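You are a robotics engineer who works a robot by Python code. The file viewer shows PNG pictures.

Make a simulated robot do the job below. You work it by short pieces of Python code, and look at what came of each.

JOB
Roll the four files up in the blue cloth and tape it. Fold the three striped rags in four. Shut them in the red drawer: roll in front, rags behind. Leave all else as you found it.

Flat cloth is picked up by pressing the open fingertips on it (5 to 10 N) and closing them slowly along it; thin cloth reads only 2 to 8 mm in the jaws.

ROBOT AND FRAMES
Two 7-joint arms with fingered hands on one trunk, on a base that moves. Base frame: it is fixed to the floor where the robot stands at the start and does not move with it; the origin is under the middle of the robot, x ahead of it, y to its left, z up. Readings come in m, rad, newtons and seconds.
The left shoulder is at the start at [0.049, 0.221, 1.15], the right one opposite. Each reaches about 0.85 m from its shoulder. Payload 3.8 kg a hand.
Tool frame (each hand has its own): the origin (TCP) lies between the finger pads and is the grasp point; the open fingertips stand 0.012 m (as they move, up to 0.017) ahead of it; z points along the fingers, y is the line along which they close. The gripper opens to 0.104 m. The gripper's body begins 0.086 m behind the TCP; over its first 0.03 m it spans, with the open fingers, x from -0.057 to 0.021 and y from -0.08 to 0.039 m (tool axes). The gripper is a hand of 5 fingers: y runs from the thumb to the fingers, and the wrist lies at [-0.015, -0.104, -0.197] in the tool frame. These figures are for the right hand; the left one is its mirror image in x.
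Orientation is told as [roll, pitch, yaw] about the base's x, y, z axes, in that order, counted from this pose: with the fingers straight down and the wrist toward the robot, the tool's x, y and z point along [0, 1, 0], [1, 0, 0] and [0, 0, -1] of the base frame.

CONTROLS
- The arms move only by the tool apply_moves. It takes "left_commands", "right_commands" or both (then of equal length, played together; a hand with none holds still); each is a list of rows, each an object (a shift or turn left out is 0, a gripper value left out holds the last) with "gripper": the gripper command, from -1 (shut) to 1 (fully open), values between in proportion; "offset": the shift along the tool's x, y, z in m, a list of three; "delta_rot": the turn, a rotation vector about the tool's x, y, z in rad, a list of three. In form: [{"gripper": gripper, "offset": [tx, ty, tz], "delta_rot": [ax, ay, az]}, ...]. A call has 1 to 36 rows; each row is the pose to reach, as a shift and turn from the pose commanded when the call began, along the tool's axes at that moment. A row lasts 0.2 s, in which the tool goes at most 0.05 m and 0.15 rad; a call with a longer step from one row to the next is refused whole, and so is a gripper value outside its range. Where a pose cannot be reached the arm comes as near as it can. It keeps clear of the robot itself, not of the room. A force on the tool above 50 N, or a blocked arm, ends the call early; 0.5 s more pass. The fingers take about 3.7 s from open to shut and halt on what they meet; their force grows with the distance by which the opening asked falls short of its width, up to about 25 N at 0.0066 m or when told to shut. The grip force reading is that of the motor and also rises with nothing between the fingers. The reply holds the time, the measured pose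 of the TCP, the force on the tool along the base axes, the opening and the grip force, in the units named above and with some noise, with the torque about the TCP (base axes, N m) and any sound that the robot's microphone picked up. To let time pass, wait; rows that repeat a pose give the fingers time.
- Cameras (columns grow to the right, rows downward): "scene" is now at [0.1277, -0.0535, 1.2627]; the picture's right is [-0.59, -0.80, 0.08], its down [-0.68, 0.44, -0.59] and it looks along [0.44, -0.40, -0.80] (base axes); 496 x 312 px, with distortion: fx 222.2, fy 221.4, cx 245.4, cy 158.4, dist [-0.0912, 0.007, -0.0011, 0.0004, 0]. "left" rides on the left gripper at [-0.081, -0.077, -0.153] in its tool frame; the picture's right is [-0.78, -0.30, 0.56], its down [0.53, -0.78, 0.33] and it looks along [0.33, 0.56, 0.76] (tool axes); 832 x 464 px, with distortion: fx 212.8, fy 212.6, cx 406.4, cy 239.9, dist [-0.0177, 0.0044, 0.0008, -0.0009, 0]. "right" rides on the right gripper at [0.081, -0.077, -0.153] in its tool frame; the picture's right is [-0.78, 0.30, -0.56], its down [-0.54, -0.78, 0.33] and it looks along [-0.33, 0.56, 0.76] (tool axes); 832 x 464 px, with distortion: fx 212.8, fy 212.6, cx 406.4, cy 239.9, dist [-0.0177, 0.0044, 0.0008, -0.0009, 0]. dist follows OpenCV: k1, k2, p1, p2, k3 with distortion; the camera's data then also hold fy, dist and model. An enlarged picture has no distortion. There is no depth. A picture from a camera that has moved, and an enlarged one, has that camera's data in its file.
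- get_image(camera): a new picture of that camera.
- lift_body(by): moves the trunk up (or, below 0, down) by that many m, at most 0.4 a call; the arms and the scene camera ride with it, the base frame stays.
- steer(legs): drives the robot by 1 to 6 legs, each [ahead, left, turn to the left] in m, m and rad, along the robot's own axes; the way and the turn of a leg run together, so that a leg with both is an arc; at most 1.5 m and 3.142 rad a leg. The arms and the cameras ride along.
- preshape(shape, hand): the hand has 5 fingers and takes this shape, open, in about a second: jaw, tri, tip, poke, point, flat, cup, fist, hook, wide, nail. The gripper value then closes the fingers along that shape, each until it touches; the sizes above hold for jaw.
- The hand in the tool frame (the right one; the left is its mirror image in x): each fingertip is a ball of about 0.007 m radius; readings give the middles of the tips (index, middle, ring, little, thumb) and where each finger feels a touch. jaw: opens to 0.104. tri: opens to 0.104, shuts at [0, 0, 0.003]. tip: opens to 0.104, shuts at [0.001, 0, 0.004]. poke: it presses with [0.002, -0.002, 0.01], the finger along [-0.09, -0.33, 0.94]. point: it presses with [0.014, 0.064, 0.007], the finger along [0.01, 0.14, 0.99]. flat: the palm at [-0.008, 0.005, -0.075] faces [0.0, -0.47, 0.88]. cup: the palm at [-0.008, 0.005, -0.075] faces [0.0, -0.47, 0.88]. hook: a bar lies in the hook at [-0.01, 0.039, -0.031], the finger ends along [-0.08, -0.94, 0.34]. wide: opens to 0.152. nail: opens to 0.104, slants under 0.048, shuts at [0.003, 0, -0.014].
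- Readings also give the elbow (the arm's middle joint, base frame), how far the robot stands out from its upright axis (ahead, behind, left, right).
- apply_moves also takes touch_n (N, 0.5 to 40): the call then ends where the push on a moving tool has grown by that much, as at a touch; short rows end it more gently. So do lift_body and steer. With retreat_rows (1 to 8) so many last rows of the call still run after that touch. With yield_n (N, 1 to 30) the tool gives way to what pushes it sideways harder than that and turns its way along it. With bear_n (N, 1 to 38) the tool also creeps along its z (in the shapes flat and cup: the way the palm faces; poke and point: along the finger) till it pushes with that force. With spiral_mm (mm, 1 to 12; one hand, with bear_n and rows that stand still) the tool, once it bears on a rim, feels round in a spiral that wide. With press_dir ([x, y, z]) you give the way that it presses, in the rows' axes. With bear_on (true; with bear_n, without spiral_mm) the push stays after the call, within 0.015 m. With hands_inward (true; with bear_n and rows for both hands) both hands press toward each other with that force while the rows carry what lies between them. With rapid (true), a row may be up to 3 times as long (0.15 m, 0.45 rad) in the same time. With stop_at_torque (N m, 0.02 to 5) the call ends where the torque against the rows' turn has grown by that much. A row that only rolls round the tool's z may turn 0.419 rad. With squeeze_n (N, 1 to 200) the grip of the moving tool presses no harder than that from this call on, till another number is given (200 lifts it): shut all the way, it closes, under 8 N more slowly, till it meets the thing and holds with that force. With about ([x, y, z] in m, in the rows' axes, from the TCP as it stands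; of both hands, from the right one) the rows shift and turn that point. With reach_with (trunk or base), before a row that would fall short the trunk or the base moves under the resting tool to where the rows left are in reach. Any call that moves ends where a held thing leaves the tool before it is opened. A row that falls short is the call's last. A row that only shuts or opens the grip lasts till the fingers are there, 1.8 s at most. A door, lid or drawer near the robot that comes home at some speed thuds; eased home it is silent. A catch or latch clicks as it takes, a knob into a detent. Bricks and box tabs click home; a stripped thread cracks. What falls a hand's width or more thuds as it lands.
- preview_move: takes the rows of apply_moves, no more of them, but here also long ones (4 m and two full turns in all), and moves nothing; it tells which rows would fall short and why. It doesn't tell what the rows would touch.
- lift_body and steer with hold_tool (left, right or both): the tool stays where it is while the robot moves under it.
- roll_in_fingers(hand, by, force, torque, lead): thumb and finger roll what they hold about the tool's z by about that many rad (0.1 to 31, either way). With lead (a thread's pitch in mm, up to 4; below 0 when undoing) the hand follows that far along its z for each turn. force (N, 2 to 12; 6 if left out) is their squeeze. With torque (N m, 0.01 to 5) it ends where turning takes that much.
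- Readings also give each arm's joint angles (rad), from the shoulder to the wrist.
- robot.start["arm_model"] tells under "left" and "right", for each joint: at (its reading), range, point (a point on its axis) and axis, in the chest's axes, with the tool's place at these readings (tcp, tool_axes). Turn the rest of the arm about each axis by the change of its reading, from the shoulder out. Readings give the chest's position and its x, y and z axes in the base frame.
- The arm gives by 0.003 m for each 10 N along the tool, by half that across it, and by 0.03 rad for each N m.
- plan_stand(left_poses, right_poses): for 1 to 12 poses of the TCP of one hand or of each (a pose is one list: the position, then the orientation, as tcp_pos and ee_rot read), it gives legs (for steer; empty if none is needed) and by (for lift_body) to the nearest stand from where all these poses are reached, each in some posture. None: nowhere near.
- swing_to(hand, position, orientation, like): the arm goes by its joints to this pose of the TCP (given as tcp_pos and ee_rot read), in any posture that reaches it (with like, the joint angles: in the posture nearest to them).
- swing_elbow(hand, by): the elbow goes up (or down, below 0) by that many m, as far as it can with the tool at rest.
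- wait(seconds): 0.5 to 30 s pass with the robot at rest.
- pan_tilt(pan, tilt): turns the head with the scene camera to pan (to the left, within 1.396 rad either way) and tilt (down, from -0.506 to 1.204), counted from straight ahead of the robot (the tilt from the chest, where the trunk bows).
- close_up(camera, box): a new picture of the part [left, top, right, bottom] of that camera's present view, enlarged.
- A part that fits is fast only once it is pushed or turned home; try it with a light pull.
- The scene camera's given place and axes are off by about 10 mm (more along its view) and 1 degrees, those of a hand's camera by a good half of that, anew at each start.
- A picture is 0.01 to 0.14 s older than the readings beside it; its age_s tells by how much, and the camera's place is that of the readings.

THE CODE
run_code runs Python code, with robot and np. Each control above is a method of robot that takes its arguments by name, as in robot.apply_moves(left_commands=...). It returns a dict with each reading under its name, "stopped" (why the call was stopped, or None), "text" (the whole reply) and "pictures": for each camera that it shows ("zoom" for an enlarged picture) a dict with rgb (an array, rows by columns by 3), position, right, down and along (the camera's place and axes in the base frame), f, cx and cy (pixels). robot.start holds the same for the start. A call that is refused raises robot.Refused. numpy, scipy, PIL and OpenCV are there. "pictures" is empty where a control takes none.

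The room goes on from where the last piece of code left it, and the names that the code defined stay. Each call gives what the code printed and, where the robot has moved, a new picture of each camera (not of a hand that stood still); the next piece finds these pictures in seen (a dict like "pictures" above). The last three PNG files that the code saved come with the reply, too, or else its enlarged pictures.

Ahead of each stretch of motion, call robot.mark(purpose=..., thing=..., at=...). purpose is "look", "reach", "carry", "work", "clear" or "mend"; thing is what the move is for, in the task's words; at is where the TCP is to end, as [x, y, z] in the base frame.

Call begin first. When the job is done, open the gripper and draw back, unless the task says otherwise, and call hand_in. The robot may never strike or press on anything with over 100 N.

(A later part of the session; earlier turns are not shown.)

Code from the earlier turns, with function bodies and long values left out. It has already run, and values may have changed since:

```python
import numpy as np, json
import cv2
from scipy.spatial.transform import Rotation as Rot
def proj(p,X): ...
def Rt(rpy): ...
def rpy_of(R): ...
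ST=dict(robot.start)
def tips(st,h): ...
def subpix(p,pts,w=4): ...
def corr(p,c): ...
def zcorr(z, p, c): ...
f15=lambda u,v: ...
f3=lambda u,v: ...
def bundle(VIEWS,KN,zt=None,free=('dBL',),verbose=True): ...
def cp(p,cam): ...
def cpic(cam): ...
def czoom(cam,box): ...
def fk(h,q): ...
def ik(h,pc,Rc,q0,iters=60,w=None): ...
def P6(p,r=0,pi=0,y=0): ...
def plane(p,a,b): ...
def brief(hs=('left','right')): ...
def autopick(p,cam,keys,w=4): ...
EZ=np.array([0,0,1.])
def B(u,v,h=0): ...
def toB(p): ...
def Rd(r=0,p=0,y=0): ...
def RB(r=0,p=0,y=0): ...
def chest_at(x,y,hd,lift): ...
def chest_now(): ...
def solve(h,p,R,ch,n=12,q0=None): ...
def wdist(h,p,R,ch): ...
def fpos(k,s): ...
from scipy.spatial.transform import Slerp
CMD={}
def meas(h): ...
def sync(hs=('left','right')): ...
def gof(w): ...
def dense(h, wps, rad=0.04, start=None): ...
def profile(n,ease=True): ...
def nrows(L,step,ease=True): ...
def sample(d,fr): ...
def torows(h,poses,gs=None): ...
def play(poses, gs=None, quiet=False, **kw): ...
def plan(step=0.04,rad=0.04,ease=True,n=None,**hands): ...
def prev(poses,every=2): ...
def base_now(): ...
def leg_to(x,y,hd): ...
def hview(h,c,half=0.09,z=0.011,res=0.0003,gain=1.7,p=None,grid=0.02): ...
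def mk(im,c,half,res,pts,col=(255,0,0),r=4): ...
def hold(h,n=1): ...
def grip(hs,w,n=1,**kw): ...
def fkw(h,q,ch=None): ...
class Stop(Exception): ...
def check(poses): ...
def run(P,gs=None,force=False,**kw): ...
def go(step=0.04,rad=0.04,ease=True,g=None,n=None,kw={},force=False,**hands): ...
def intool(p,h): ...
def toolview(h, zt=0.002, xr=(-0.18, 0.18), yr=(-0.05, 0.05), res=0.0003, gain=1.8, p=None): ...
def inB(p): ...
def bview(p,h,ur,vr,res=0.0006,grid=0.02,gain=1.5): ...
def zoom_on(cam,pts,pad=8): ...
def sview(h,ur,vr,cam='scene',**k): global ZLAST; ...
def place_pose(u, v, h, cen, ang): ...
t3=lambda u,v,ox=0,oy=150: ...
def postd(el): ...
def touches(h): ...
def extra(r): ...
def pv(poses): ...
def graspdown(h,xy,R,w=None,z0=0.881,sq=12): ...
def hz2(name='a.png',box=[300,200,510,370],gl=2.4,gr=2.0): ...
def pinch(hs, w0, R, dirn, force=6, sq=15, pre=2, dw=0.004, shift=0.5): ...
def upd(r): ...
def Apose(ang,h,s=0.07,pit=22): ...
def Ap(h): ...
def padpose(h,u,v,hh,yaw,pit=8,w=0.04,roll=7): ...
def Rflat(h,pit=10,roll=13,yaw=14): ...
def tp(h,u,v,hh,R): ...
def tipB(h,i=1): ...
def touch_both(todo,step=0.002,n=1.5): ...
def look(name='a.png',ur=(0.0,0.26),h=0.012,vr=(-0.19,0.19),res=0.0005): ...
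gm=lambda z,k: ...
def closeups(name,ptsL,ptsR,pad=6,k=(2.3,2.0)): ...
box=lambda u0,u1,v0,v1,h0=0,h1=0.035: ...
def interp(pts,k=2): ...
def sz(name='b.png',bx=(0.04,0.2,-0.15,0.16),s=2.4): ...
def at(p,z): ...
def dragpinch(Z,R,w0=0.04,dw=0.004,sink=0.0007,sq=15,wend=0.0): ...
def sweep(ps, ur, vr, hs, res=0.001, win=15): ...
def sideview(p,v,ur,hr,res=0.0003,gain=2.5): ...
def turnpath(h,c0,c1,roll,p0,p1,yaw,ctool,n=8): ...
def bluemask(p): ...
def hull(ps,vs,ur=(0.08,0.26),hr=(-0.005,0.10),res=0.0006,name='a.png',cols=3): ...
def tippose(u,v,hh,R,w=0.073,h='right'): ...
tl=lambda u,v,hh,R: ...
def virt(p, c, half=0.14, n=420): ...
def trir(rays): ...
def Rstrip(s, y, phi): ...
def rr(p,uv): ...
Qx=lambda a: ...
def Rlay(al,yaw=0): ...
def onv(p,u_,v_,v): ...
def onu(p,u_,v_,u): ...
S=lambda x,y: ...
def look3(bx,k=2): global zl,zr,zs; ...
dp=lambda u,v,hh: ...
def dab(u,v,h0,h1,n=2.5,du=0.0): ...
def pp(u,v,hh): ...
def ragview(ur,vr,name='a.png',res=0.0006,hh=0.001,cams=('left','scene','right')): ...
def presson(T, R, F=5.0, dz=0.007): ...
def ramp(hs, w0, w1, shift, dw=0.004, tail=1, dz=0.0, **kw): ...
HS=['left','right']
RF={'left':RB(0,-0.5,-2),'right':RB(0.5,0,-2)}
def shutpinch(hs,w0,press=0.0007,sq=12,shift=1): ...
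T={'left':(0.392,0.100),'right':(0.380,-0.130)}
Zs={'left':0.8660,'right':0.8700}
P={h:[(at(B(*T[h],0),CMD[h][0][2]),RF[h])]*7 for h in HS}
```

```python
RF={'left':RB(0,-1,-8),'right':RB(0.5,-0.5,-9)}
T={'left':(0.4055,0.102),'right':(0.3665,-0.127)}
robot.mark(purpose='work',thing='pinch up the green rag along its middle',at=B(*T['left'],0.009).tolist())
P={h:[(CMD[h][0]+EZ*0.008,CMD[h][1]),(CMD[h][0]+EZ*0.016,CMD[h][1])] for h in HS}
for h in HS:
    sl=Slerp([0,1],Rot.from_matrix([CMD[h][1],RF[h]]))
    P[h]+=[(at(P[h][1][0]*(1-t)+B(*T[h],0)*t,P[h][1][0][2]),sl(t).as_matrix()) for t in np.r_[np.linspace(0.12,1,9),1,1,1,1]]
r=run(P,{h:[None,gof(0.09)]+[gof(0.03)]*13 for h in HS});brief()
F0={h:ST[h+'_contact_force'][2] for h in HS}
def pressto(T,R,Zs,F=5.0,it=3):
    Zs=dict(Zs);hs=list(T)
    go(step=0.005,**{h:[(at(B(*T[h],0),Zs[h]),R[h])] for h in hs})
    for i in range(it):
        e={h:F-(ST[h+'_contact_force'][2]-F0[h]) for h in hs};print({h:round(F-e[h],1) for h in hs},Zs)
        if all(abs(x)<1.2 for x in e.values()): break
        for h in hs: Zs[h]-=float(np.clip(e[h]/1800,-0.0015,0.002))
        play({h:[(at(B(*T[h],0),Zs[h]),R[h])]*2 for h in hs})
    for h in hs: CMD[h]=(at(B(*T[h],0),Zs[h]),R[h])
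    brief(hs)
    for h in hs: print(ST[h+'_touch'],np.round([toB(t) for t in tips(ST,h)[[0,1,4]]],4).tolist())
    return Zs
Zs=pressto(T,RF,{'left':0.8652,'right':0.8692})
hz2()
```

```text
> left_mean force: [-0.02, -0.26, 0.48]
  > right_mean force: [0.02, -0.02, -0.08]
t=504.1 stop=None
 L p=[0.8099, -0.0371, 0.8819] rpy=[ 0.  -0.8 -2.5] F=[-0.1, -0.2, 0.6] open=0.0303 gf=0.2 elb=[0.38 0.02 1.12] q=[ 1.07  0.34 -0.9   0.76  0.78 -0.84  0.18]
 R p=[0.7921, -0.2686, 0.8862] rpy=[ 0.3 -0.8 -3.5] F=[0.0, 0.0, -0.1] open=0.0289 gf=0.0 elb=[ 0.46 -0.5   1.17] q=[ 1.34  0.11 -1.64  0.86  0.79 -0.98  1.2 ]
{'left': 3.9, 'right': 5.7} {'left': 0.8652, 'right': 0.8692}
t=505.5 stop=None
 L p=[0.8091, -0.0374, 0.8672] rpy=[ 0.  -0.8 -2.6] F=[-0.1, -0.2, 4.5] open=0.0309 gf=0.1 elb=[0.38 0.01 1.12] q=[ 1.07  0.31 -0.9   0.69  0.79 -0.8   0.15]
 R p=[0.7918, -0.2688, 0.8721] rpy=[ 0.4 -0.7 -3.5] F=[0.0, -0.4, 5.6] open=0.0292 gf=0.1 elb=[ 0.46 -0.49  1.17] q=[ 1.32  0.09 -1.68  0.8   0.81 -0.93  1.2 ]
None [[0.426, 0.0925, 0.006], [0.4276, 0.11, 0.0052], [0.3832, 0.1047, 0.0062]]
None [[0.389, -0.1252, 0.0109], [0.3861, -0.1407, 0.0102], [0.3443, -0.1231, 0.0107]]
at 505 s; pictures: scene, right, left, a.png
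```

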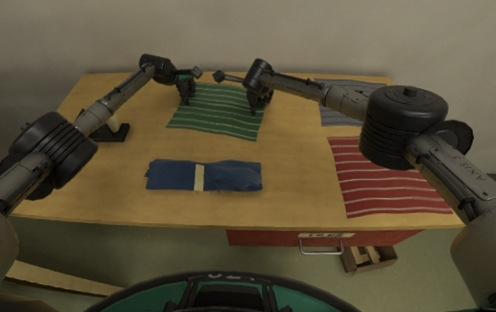

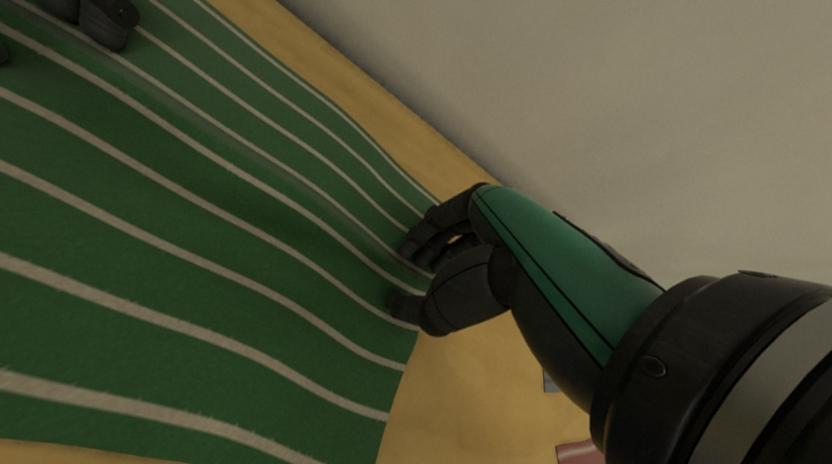

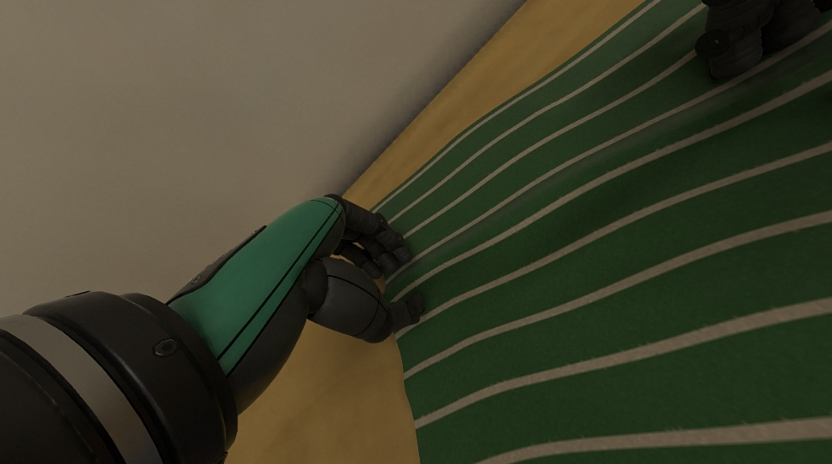

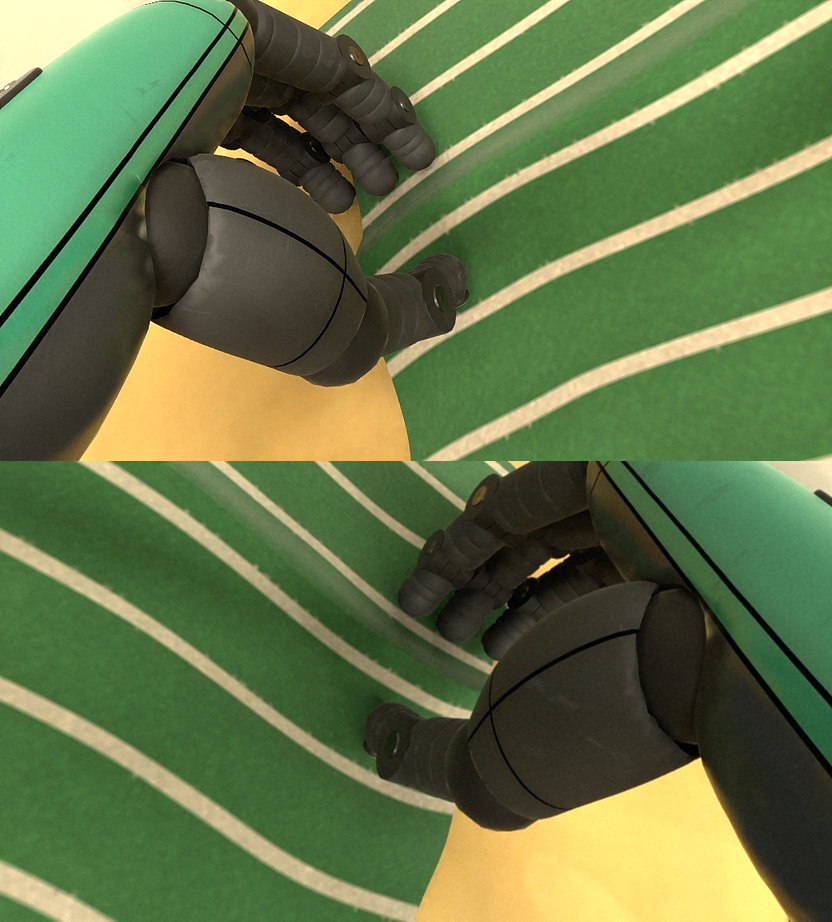

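```python
ramp(HS,0.03,0.015,0,dw=0.003,tail=2,dz=-0.0004)
hz2('b.png')
r=play({h:hold(h,7) for h in HS},{h:[gof(w) for w in(0.012,0.009,0.006,0.003)]+[-1]*3 for h in HS},squeeze_n=12);brief()
for h in HS: print(ST[h+'_fingertips'])
hz2()
```

```text
> left_mean force: [0.21, -0.48, 3.1]
  > right_mean force: [0.28, -0.06, 2.94]
t=507.8 stop=None
 L p=[0.8092, -0.0376, 0.8667] rpy=[ 0.  -0.9 -2.6] F=[-0.1, -0.4, 3.6] open=0.0100 gf=0.9 elb=[0.38 0.01 1.12] q=[ 1.07  0.31 -0.9   0.7   0.79 -0.79  0.15]
 R p=[0.7917, -0.2691, 0.8706] rpy=[ 0.3 -0.9 -3.5] F=[0.2, -0.2, 3.5] open=0.0121 gf=1.9 elb=[ 0.45 -0.49  1.17] q=[ 1.32  0.09 -1.68  0.8   0.8  -0.93  1.21]
None [[0.4135, 0.0948, 0.0044], [0.4185, 0.1107, 0.0067], [0.3952, 0.1027, 0.0068]]
None [[0.3771, -0.1223, 0.0105], [0.3774, -0.1399, 0.0099], [0.3593, -0.1258, 0.0116]]
  > left_mean force: [0.17, -0.21, 3.56]
  > right_mean force: [-0.02, -0.21, 3.36]
t=510.2 stop=None
 L p=[0.8094, -0.0373, 0.8666] rpy=[ 0.  -0.9 -2.5] F=[0.3, 0.2, 3.6] open=0.0037 gf=12.4 elb=[0.38 0.01 1.12] q=[ 1.07  0.31 -0.9   0.7   0.79 -0.79  0.15]
 R p=[0.7918, -0.2693, 0.8702] rpy=[ 0.3 -0.9 -3.5] F=[-0.2, -0.6, 3.2] open=0.0102 gf=12.2 elb=[ 0.45 -0.49  1.17] q=[ 1.32  0.09 -1.68  0.8   0.8  -0.93  1.21]
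[[-0.0058, 0.0076, 0.0035], [0.0116, 0.0062, 0.0028], [0.028, 0.0049, 0.0001], [0.0424, 0.0053, -0.0116], [-0.0018, -0.0057, 0.0016]]
[[0.0062, 0.0102, 0.0023], [-0.01, 0.0113, 0.0021], [-0.0285, 0.0082, 0.0009], [-0.0429, 0.0104, -0.0116], [0.0, -0.0026, -0.0001]]
at 510 s; pictures: scene, right, left, b.png, a.png
```

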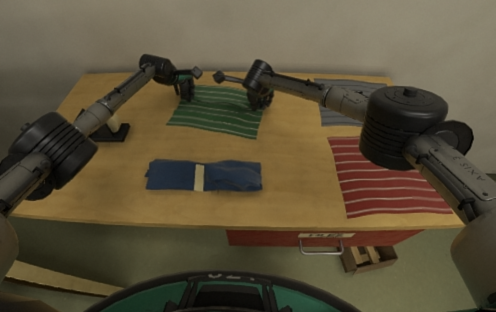

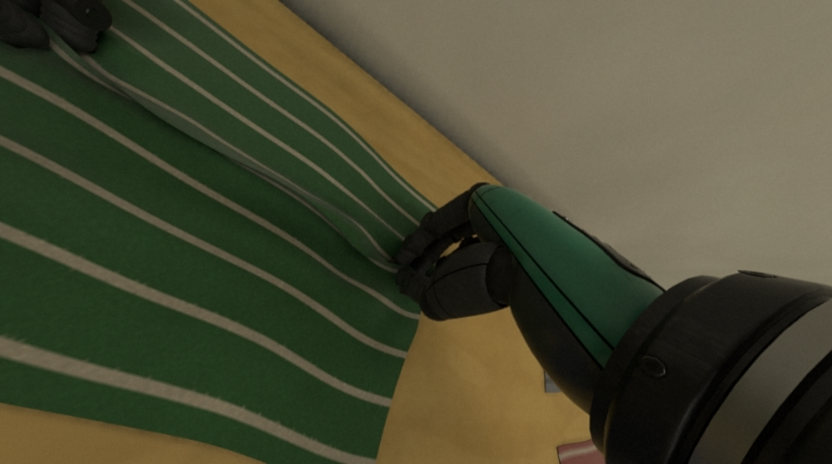

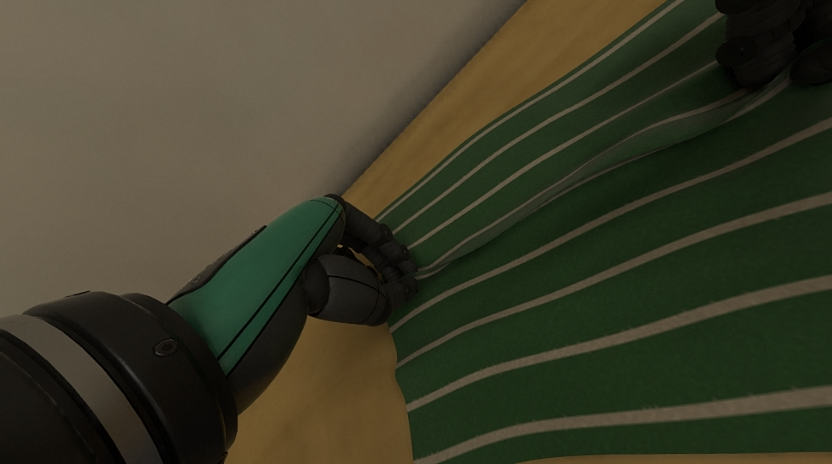

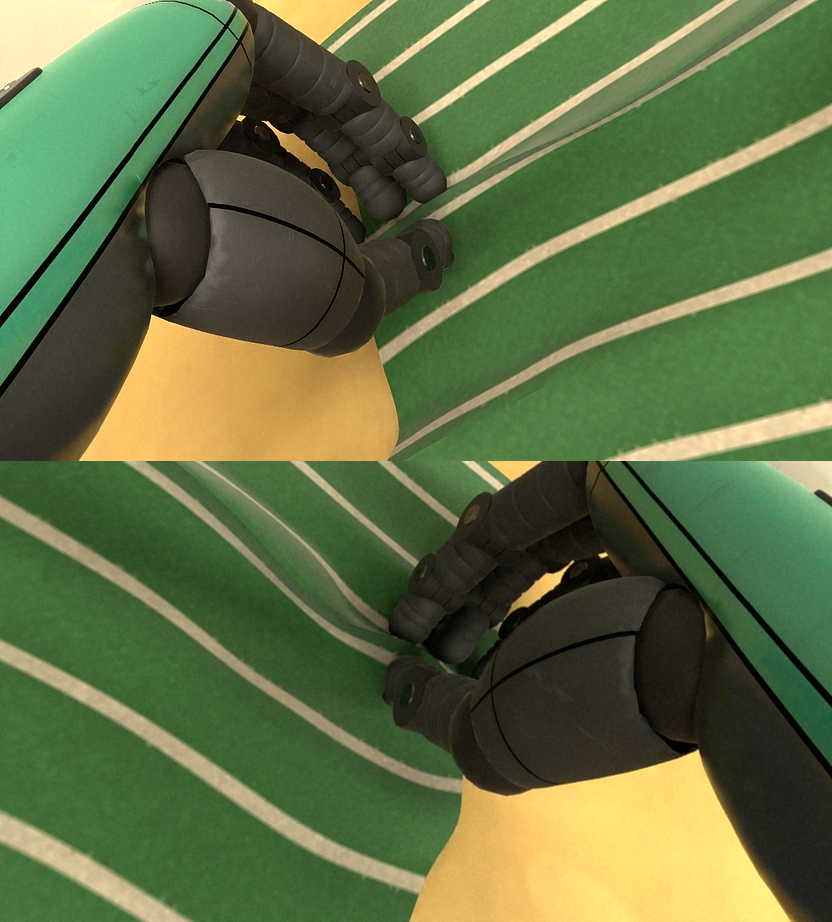

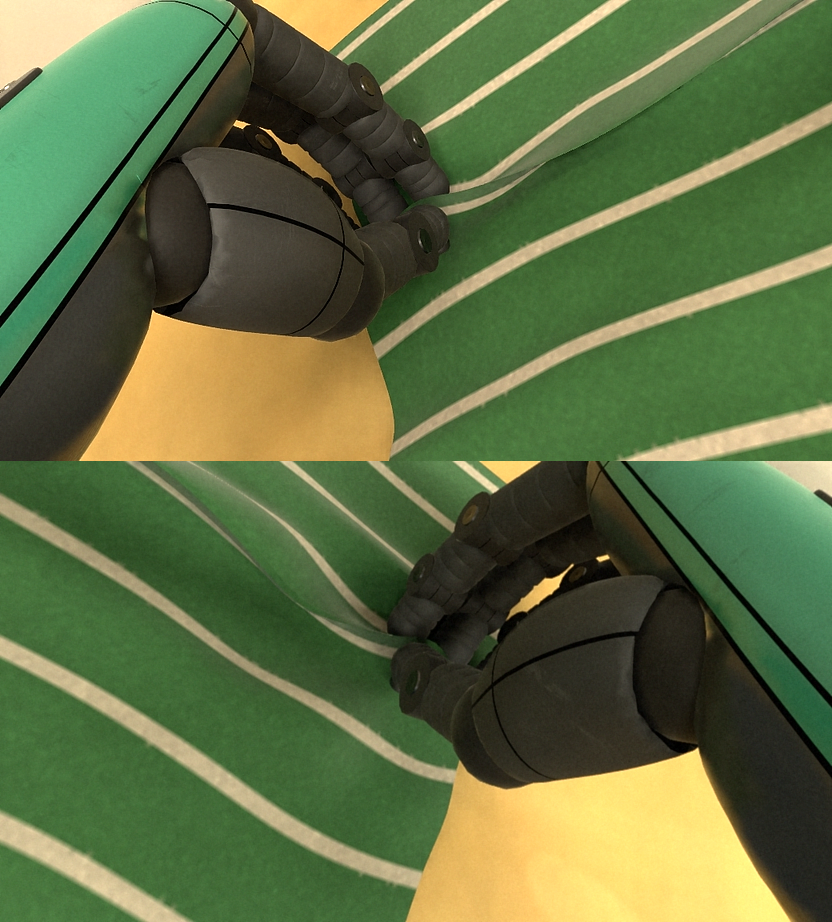

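```python
robot.mark(purpose='mend',thing='off-centre pinch on the green rag',at=B(0.388,0.104,0.009).tolist())
ramp(HS,0.004,0.044,0,dw=0.008,tail=2)
P={h:[(CMD[h][0]+EZ*z_-CMD[h][1][:,1]*d_,RF[h]) for z_,d_ in((0.006,0),(0.012,0.003),(0.014,0.008),(0.014,0.013),(0.014,0.016),(0.014,0.016),(0.014,0.016))] for h in HS}
r=play(P,{h:[None]+[gof(0.032)]*6 for h in HS});brief()
def stripes(h,v,ur,hh=0.002,dark=False,p=None,half=0.004):
    # brightness profile along u at bench v in hand h's own picture
    p=p or cpic(h);us=np.arange(ur[0],ur[1],0.0005);zoff=0.002 if h=='right' else -0.001 if h=='left' else 0
    val=0
    for dv in(-half,0,half):
        uv=proj(p,[B(u,v+dv,hh+zoff) for u in us]).astype(np.float32)
        val=val+cv2.remap(np.ascontiguousarray(p['rgb']),uv[None,:,0],uv[None,:,1],cv2.INTER_LINEAR)[0].astype(float)/3
    g=val[:,2]+val[:,1]*0.3;g=-g if dark else g
    from scipy.signal import find_peaks
    g=np.convolve(g,np.ones(5)/5,'same');pk,_=find_peaks(g,prominence=0.25*(np.percentile(g[5:-5],97)-np.percentile(g[5:-5],20)),distance=24)
    return np.round(us[pk],4)
print(stripes('left',0.08,(0.26,0.53)),stripes('right',-0.105,(0.22,0.5)))
hz2();ragview((0.22,0.56),(-0.2,0.18),'b.png',res=0.0008)
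```

```text
> left_mean force: [0.42, -0.16, 3.98]
  > right_mean force: [0.63, -0.01, 4.52]
t=514.4 stop=None
 L p=[0.8098, -0.0373, 0.8663] rpy=[ 0.  -0.8 -2.6] F=[0.7, 0.1, 3.6] open=0.0362 gf=3.2 elb=[0.38 0.01 1.12] q=[ 1.07  0.31 -0.9   0.7   0.79 -0.8   0.15]
 R p=[0.7923, -0.2689, 0.8705] rpy=[ 0.3 -0.9 -3.5] F=[0.8, -0.2, 3.9] open=0.0338 gf=3.6 elb=[ 0.45 -0.49  1.17] q=[ 1.32  0.09 -1.68  0.8   0.8  -0.93  1.21]
None [[0.4243, 0.094, 0.0061], [0.4322, 0.1097, 0.0048], [0.3868, 0.1035, 0.007]]
None [[0.3876, -0.1239, 0.0096], [0.3884, -0.1416, 0.0097], [0.3504, -0.1237, 0.0116]]
  > left_mean force: [0.0, -0.15, 0.62]
  > right_mean force: [0.09, -0.14, -0.15]
t=516.2 stop=None
 L p=[0.7935, -0.0367, 0.8784] rpy=[ 0.  -0.8 -2.5] F=[0.1, -0.2, 0.5] open=0.0318 gf=0.0 elb=[0.36 0.04 1.11] q=[ 1.01  0.41 -0.89  0.9   0.75 -0.87  0.24]
 R p=[0.7761, -0.268, 0.882] rpy=[ 0.3 -0.8 -3.6] F=[0.2, -0.1, -0.2] open=0.0316 gf=0.2 elb=[ 0.46 -0.51  1.17] q=[ 1.34  0.16 -1.68  0.97  0.77 -1.    1.28]
[0.268  0.2855 0.3145 0.3625 0.401  0.43   0.4585 0.4885] [0.2315 0.2485 0.278  0.3085 0.3305 0.3565 0.3715 0.3985 0.429  0.4605]
at 516 s; pictures: scene, right, left, a.png, b.png
```

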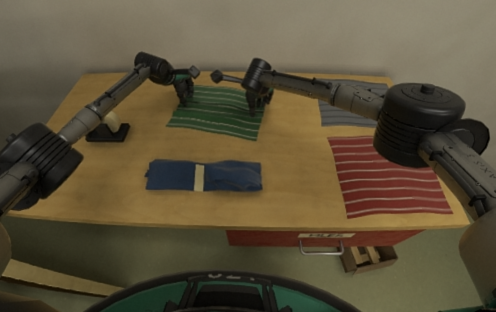

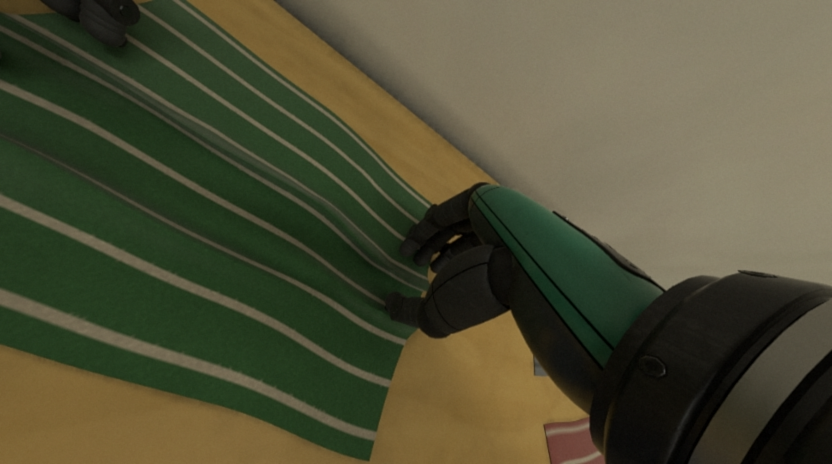

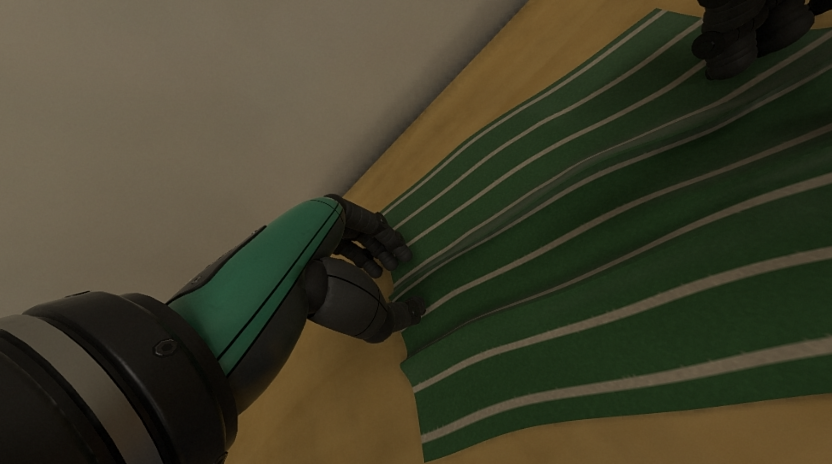

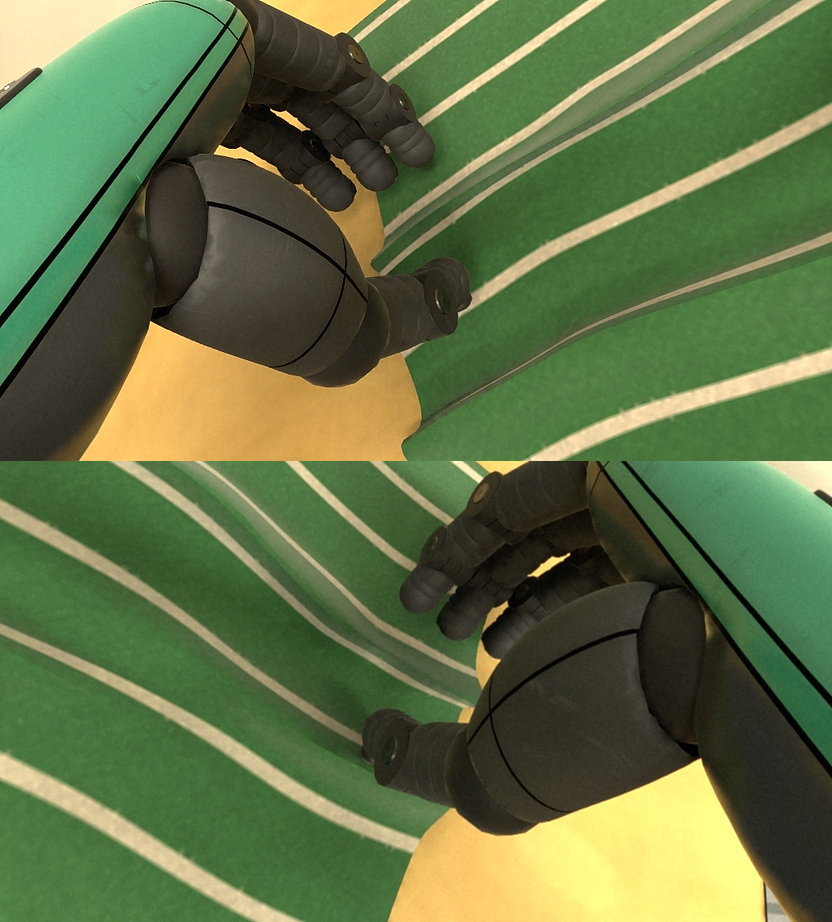

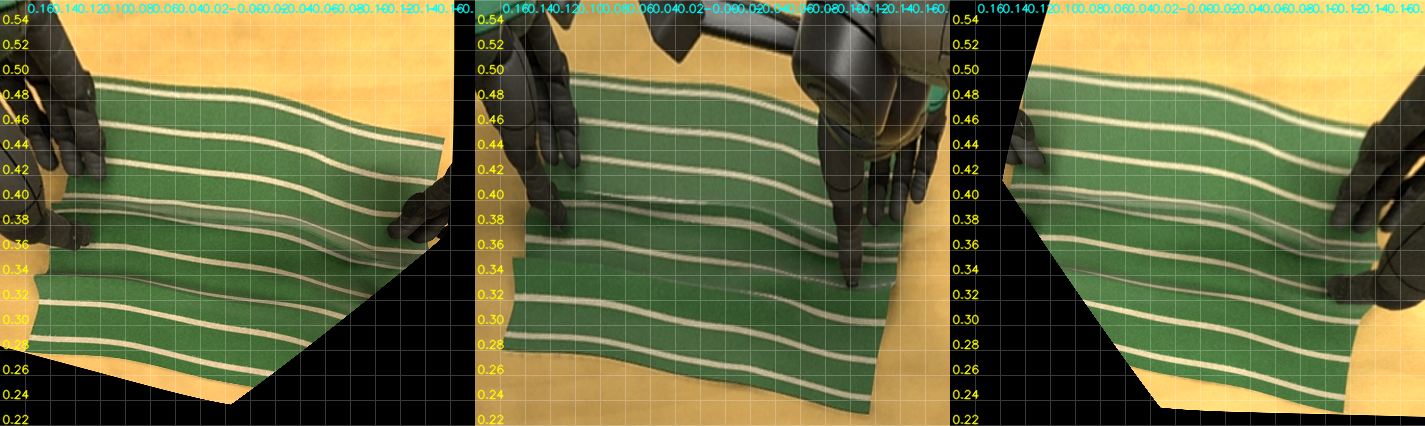

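```python
RF={'left':RB(0,-2,-8),'right':RB(0.5,-1.5,-9)}
T={'left':(0.385,0.104),'right':(0.347,-0.125)}
r=play({h:[(at(B(*T[h],0),CMD[h][0][2]),RF[h])]*3 for h in HS},{h:[gof(0.039)]*3 for h in HS})
Zs=pressto(T,RF,{'left':0.8648,'right':0.8693},F=5.5)
hz2('b.png')
ramp(HS,0.039,0.003,-0.8,dw=0.0035,tail=0,dz=-0.001)
r=play({h:hold(h,3) for h in HS},{h:[-1]*3 for h in HS},squeeze_n=12);brief()
for h in HS: print(ST[h+'_fingertips'])
hz2();ragview((0.22,0.56),(-0.2,0.18),'c.png',res=0.0008)
```

```text
> left_mean force: [0.02, -0.18, 0.49]
  > right_mean force: [0.09, -0.02, -0.15]
{'left': 4.7, 'right': 5.4} {'left': 0.8648, 'right': 0.8693}
t=518.3 stop=None
 L p=[0.7883, -0.038, 0.8681] rpy=[ 0.  -1.7 -2.5] F=[0.2, 0.0, 5.3] open=0.0386 gf=0.2 elb=[0.36 0.04 1.1 ] q=[ 0.98  0.42 -0.89  0.93  0.73 -0.84  0.26]
 R p=[0.7723, -0.2688, 0.8724] rpy=[ 0.5 -1.7 -3.5] F=[-0.1, -0.1, 5.3] open=0.0381 gf=0.1 elb=[ 0.46 -0.52  1.16] q=[ 1.32  0.17 -1.68  0.98  0.73 -0.99  1.31]
None [[0.4102, 0.0941, 0.0071], [0.4116, 0.1116, 0.0067], [0.3578, 0.1073, 0.0068]]
None [[0.3746, -0.1225, 0.0117], [0.3722, -0.1394, 0.0105], [0.3203, -0.1201, 0.0103]]
t=521.0 stop=None
 L p=[0.8024, -0.0384, 0.8659] rpy=[ 0.  -1.8 -2.5] F=[-1.0, -0.3, 4.3] open=0.0121 gf=12.3 elb=[0.37 0.02 1.11] q=[ 1.02  0.35 -0.89  0.79  0.75 -0.8   0.2 ]
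 R p=[0.786, -0.2697, 0.8709] rpy=[ 0.4 -1.9 -3.6] F=[-1.4, -0.4, 4.8] open=0.0082 gf=12.3 elb=[ 0.46 -0.5   1.16] q=[ 1.31  0.12 -1.67  0.88  0.75 -0.95  1.26]
None [[0.4074, 0.0957, 0.0049], [0.4104, 0.111, 0.0062], [0.3938, 0.1012, 0.0081]]
None [[0.3709, -0.1224, 0.0099], [0.3697, -0.1399, 0.0101], [0.3567, -0.1254, 0.0125]]
  > left_mean force: [-0.33, 0.14, 4.76]
  > right_mean force: [-1.04, -0.46, 4.83]
t=521.8 stop=None
 L p=[0.8028, -0.0382, 0.8662] rpy=[ 0.  -1.9 -2.5] F=[0.0, 0.2, 4.8] open=0.0094 gf=12.4 elb=[0.37 0.02 1.11] q=[ 1.02  0.35 -0.89  0.79  0.75 -0.8   0.2 ]
 R p=[0.7863, -0.2699, 0.8712] rpy=[ 0.4 -1.9 -3.6] F=[-1.0, -0.7, 4.9] open=0.0071 gf=12.4 elb=[ 0.45 -0.5   1.16] q=[ 1.31  0.12 -1.67  0.88  0.75 -0.95  1.26]
[[-0.0068, 0.0102, 0.0038], [0.0113, 0.0098, 0.0025], [0.0282, 0.0067, 0.0009], [0.0427, 0.0093, -0.0113], [-0.0013, -0.0046, 0.0016]]
[[0.0058, 0.0098, 0.0038], [-0.0092, 0.0094, 0.0032], [-0.0279, 0.0052, 0.0004], [-0.0426, 0.0085, -0.0117], [0.0018, -0.0042, 0.0012]]
at 522 s; pictures: scene, right, left, b.png, a.png, c.png
```

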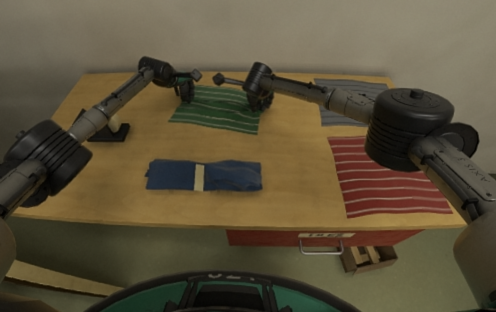

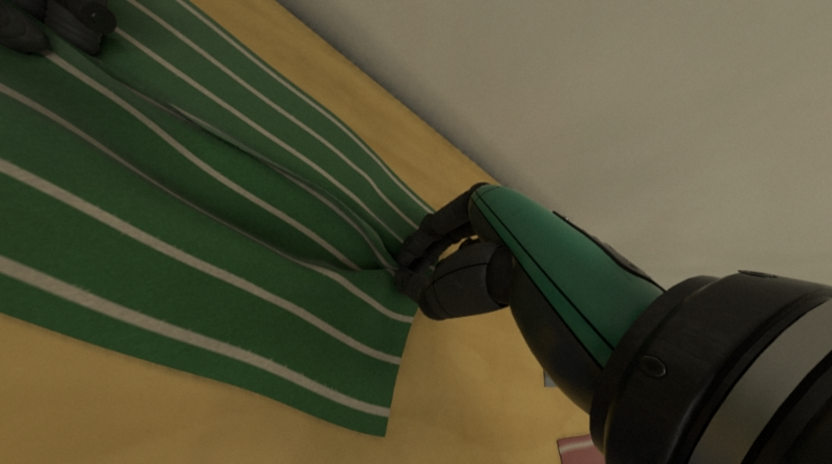

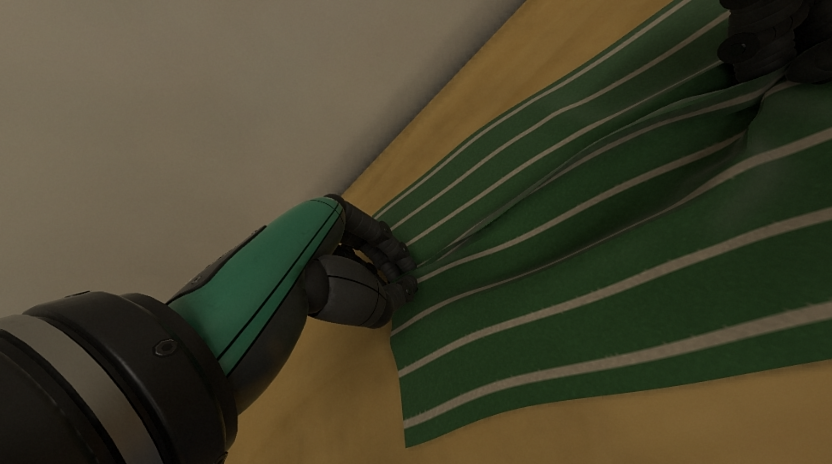

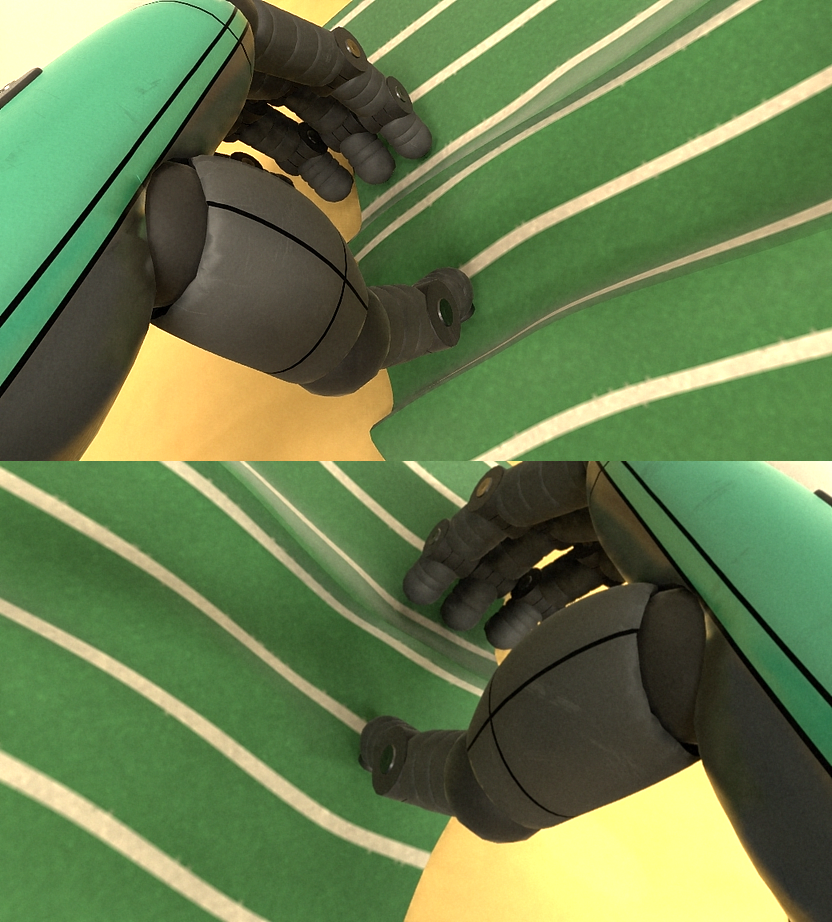

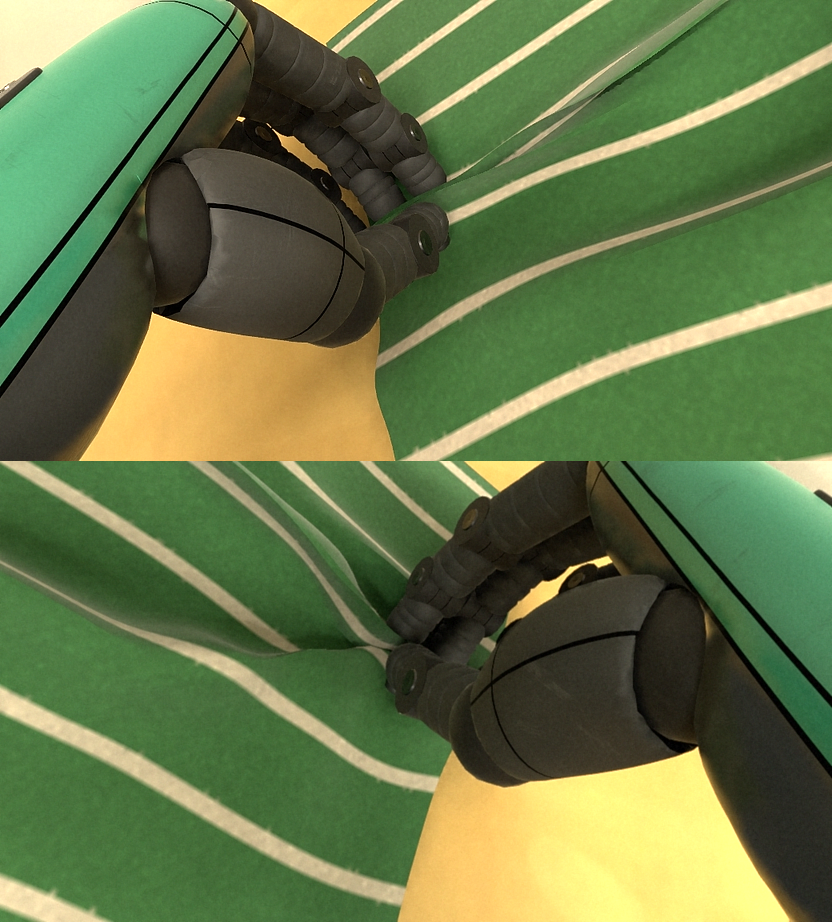

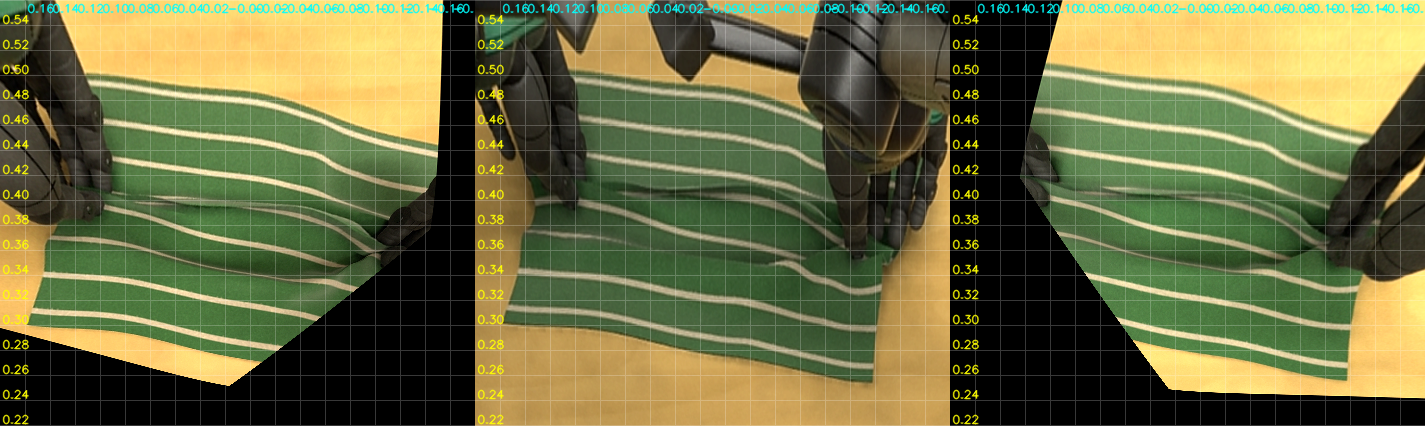

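```python
import inspect
print(CMD)
print({h:tips(ST,h) for h in HS})
```

```text
{'left': (array([ 0.8036, -0.0382,  0.8638]), array([[ 0.0471,  0.9983,  0.0349],
       [ 0.9989, -0.0471, -0.0016],
       [ 0.    ,  0.0349, -0.9994]])), 'right': (array([ 0.7869, -0.2699,  0.8683]), array([[ 0.0643,  0.9976,  0.0267],
       [ 0.9979, -0.0645,  0.007 ],
       [ 0.0087,  0.0262, -0.9996]]))}
{'left': array([[ 0.8128, -0.0454,  0.8627],
       [ 0.8132, -0.0273,  0.864 ],
       [ 0.8108, -0.0103,  0.8655],
       [ 0.8136,  0.0041,  0.8778],
       [ 0.7982, -0.0393,  0.8644]]), 'right': array([[ 0.7966, -0.2647,  0.8678],
       [ 0.7952, -0.2797,  0.8682],
       [ 0.7898, -0.2981,  0.8708],
       [ 0.7917, -0.313 ,  0.8829],
       [ 0.7823, -0.2678,  0.8699]])}
at 522 s; pictures: none, as the robot has not moved
```

```python
import dis
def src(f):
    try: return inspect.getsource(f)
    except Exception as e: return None
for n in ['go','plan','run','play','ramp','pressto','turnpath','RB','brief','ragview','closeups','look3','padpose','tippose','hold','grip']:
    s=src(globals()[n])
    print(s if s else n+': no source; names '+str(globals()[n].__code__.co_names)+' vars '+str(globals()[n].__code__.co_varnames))
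look3_args=None
```

```text
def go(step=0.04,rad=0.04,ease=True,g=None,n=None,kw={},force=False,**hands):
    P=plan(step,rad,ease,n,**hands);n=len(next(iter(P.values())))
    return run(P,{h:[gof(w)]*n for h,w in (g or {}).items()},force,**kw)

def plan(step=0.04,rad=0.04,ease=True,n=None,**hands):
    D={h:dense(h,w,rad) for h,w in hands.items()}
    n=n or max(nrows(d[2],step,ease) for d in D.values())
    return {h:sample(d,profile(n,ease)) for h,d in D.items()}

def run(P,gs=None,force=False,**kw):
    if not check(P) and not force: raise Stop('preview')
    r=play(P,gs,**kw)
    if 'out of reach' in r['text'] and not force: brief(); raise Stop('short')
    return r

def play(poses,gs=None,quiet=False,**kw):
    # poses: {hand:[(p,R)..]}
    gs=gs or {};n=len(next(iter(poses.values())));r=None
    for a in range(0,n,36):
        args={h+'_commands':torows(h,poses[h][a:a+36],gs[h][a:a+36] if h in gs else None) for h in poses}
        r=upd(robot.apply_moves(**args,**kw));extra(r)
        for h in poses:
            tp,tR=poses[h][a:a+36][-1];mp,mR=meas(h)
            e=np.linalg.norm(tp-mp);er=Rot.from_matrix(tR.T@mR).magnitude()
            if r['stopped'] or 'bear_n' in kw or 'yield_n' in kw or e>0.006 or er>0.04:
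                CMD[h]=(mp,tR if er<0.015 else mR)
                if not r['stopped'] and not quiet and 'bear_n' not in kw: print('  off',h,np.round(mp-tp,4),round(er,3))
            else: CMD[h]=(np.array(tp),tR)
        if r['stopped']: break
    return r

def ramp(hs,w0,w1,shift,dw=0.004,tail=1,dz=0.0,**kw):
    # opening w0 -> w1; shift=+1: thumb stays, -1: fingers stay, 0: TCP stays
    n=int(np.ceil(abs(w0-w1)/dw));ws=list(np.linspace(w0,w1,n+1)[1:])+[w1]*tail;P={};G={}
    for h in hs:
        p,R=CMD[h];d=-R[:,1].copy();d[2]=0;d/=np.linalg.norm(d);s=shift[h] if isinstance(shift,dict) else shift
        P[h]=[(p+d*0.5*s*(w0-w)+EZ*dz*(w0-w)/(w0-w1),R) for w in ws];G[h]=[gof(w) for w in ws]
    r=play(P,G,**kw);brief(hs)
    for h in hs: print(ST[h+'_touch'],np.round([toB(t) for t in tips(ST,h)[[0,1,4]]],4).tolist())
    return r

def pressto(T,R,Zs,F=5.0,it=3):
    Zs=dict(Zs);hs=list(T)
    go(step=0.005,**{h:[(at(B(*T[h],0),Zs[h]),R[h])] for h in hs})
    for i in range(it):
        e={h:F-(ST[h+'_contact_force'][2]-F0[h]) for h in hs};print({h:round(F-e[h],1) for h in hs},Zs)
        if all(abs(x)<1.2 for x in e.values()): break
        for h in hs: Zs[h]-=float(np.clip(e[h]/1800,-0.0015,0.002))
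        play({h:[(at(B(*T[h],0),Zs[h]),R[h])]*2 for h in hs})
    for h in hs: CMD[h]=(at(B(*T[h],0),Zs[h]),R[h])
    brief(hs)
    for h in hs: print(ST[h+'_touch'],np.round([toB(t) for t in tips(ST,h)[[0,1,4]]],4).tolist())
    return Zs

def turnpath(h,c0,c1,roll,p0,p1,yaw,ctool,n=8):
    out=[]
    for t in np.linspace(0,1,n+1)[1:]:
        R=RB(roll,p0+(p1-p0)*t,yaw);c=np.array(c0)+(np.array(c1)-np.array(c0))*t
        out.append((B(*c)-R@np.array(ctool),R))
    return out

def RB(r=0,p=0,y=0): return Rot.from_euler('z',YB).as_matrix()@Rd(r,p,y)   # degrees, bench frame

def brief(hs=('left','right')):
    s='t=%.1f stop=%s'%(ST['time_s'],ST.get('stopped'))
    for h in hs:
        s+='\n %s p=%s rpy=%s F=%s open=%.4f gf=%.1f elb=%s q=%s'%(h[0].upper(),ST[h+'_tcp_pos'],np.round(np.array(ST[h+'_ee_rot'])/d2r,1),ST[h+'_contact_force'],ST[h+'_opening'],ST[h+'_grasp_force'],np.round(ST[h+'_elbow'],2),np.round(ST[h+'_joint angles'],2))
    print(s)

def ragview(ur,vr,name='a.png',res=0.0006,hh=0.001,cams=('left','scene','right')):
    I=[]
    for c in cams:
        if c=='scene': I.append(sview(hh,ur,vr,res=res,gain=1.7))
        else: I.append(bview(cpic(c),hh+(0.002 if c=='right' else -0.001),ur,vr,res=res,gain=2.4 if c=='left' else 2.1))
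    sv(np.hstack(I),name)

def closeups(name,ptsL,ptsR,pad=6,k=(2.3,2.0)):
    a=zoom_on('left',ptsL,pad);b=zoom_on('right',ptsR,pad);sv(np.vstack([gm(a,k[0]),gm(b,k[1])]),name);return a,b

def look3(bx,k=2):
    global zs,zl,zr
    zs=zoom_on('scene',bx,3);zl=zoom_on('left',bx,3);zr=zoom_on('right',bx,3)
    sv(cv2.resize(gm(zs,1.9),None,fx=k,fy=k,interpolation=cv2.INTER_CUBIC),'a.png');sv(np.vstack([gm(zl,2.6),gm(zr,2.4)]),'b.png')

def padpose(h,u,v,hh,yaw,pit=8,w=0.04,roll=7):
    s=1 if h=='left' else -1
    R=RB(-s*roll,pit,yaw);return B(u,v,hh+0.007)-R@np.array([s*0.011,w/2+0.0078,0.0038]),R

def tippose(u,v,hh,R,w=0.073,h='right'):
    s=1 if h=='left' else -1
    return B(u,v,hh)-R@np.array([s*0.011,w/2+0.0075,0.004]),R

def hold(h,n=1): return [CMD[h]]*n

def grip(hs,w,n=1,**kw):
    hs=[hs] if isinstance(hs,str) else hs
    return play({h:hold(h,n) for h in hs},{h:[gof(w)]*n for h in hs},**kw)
at 522 s; pictures: none, as the robot has not moved
```

```python
robot.mark(purpose='work',thing='green striped rag: first fold, lift its centre line',at=[0.79,-0.15,0.91])
r=go(step=0.008,left=[(CMD['left'][0]+EZ*0.045,CMD['left'][1])],right=[(CMD['right'][0]+EZ*0.0425,CMD['right'][1])])
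brief()
for h in HS: print(ST[h+'_touch'], np.round((tips(ST,h)[[0,1,4]]-np.array(ST[h+'_tcp_pos']))@meas(h)[1],4).tolist())
bx=[B(u,v,h) for u in (0.24,0.52) for v in (-0.18,0.16) for h in (0,0.06)]
look3(bx)
```

```text
t=523.7 stop=None
 L p=[0.8035, -0.0379, 0.9095] rpy=[ 0.  -1.7 -2.5] F=[0.3, -0.2, 0.3] open=0.0094 gf=12.2 elb=[0.37 0.04 1.12] q=[ 1.06  0.42 -0.91  0.92  0.77 -0.9   0.26]
 R p=[0.7873, -0.2691, 0.9108] rpy=[ 0.5 -1.7 -3.5] F=[0.1, 0.1, -0.3] open=0.0066 gf=11.9 elb=[ 0.46 -0.52  1.18] q=[ 1.39  0.17 -1.66  0.98  0.8  -1.02  1.25]
None [[-0.0068, 0.0102, 0.0038], [0.0113, 0.0098, 0.0025], [-0.0013, -0.0046, 0.0016]]
None [[0.0058, 0.0098, 0.0038], [-0.0097, 0.0084, 0.0035], [0.0018, -0.0042, 0.0012]]
at 524 s; pictures: scene, right, left, a.png, b.png
```

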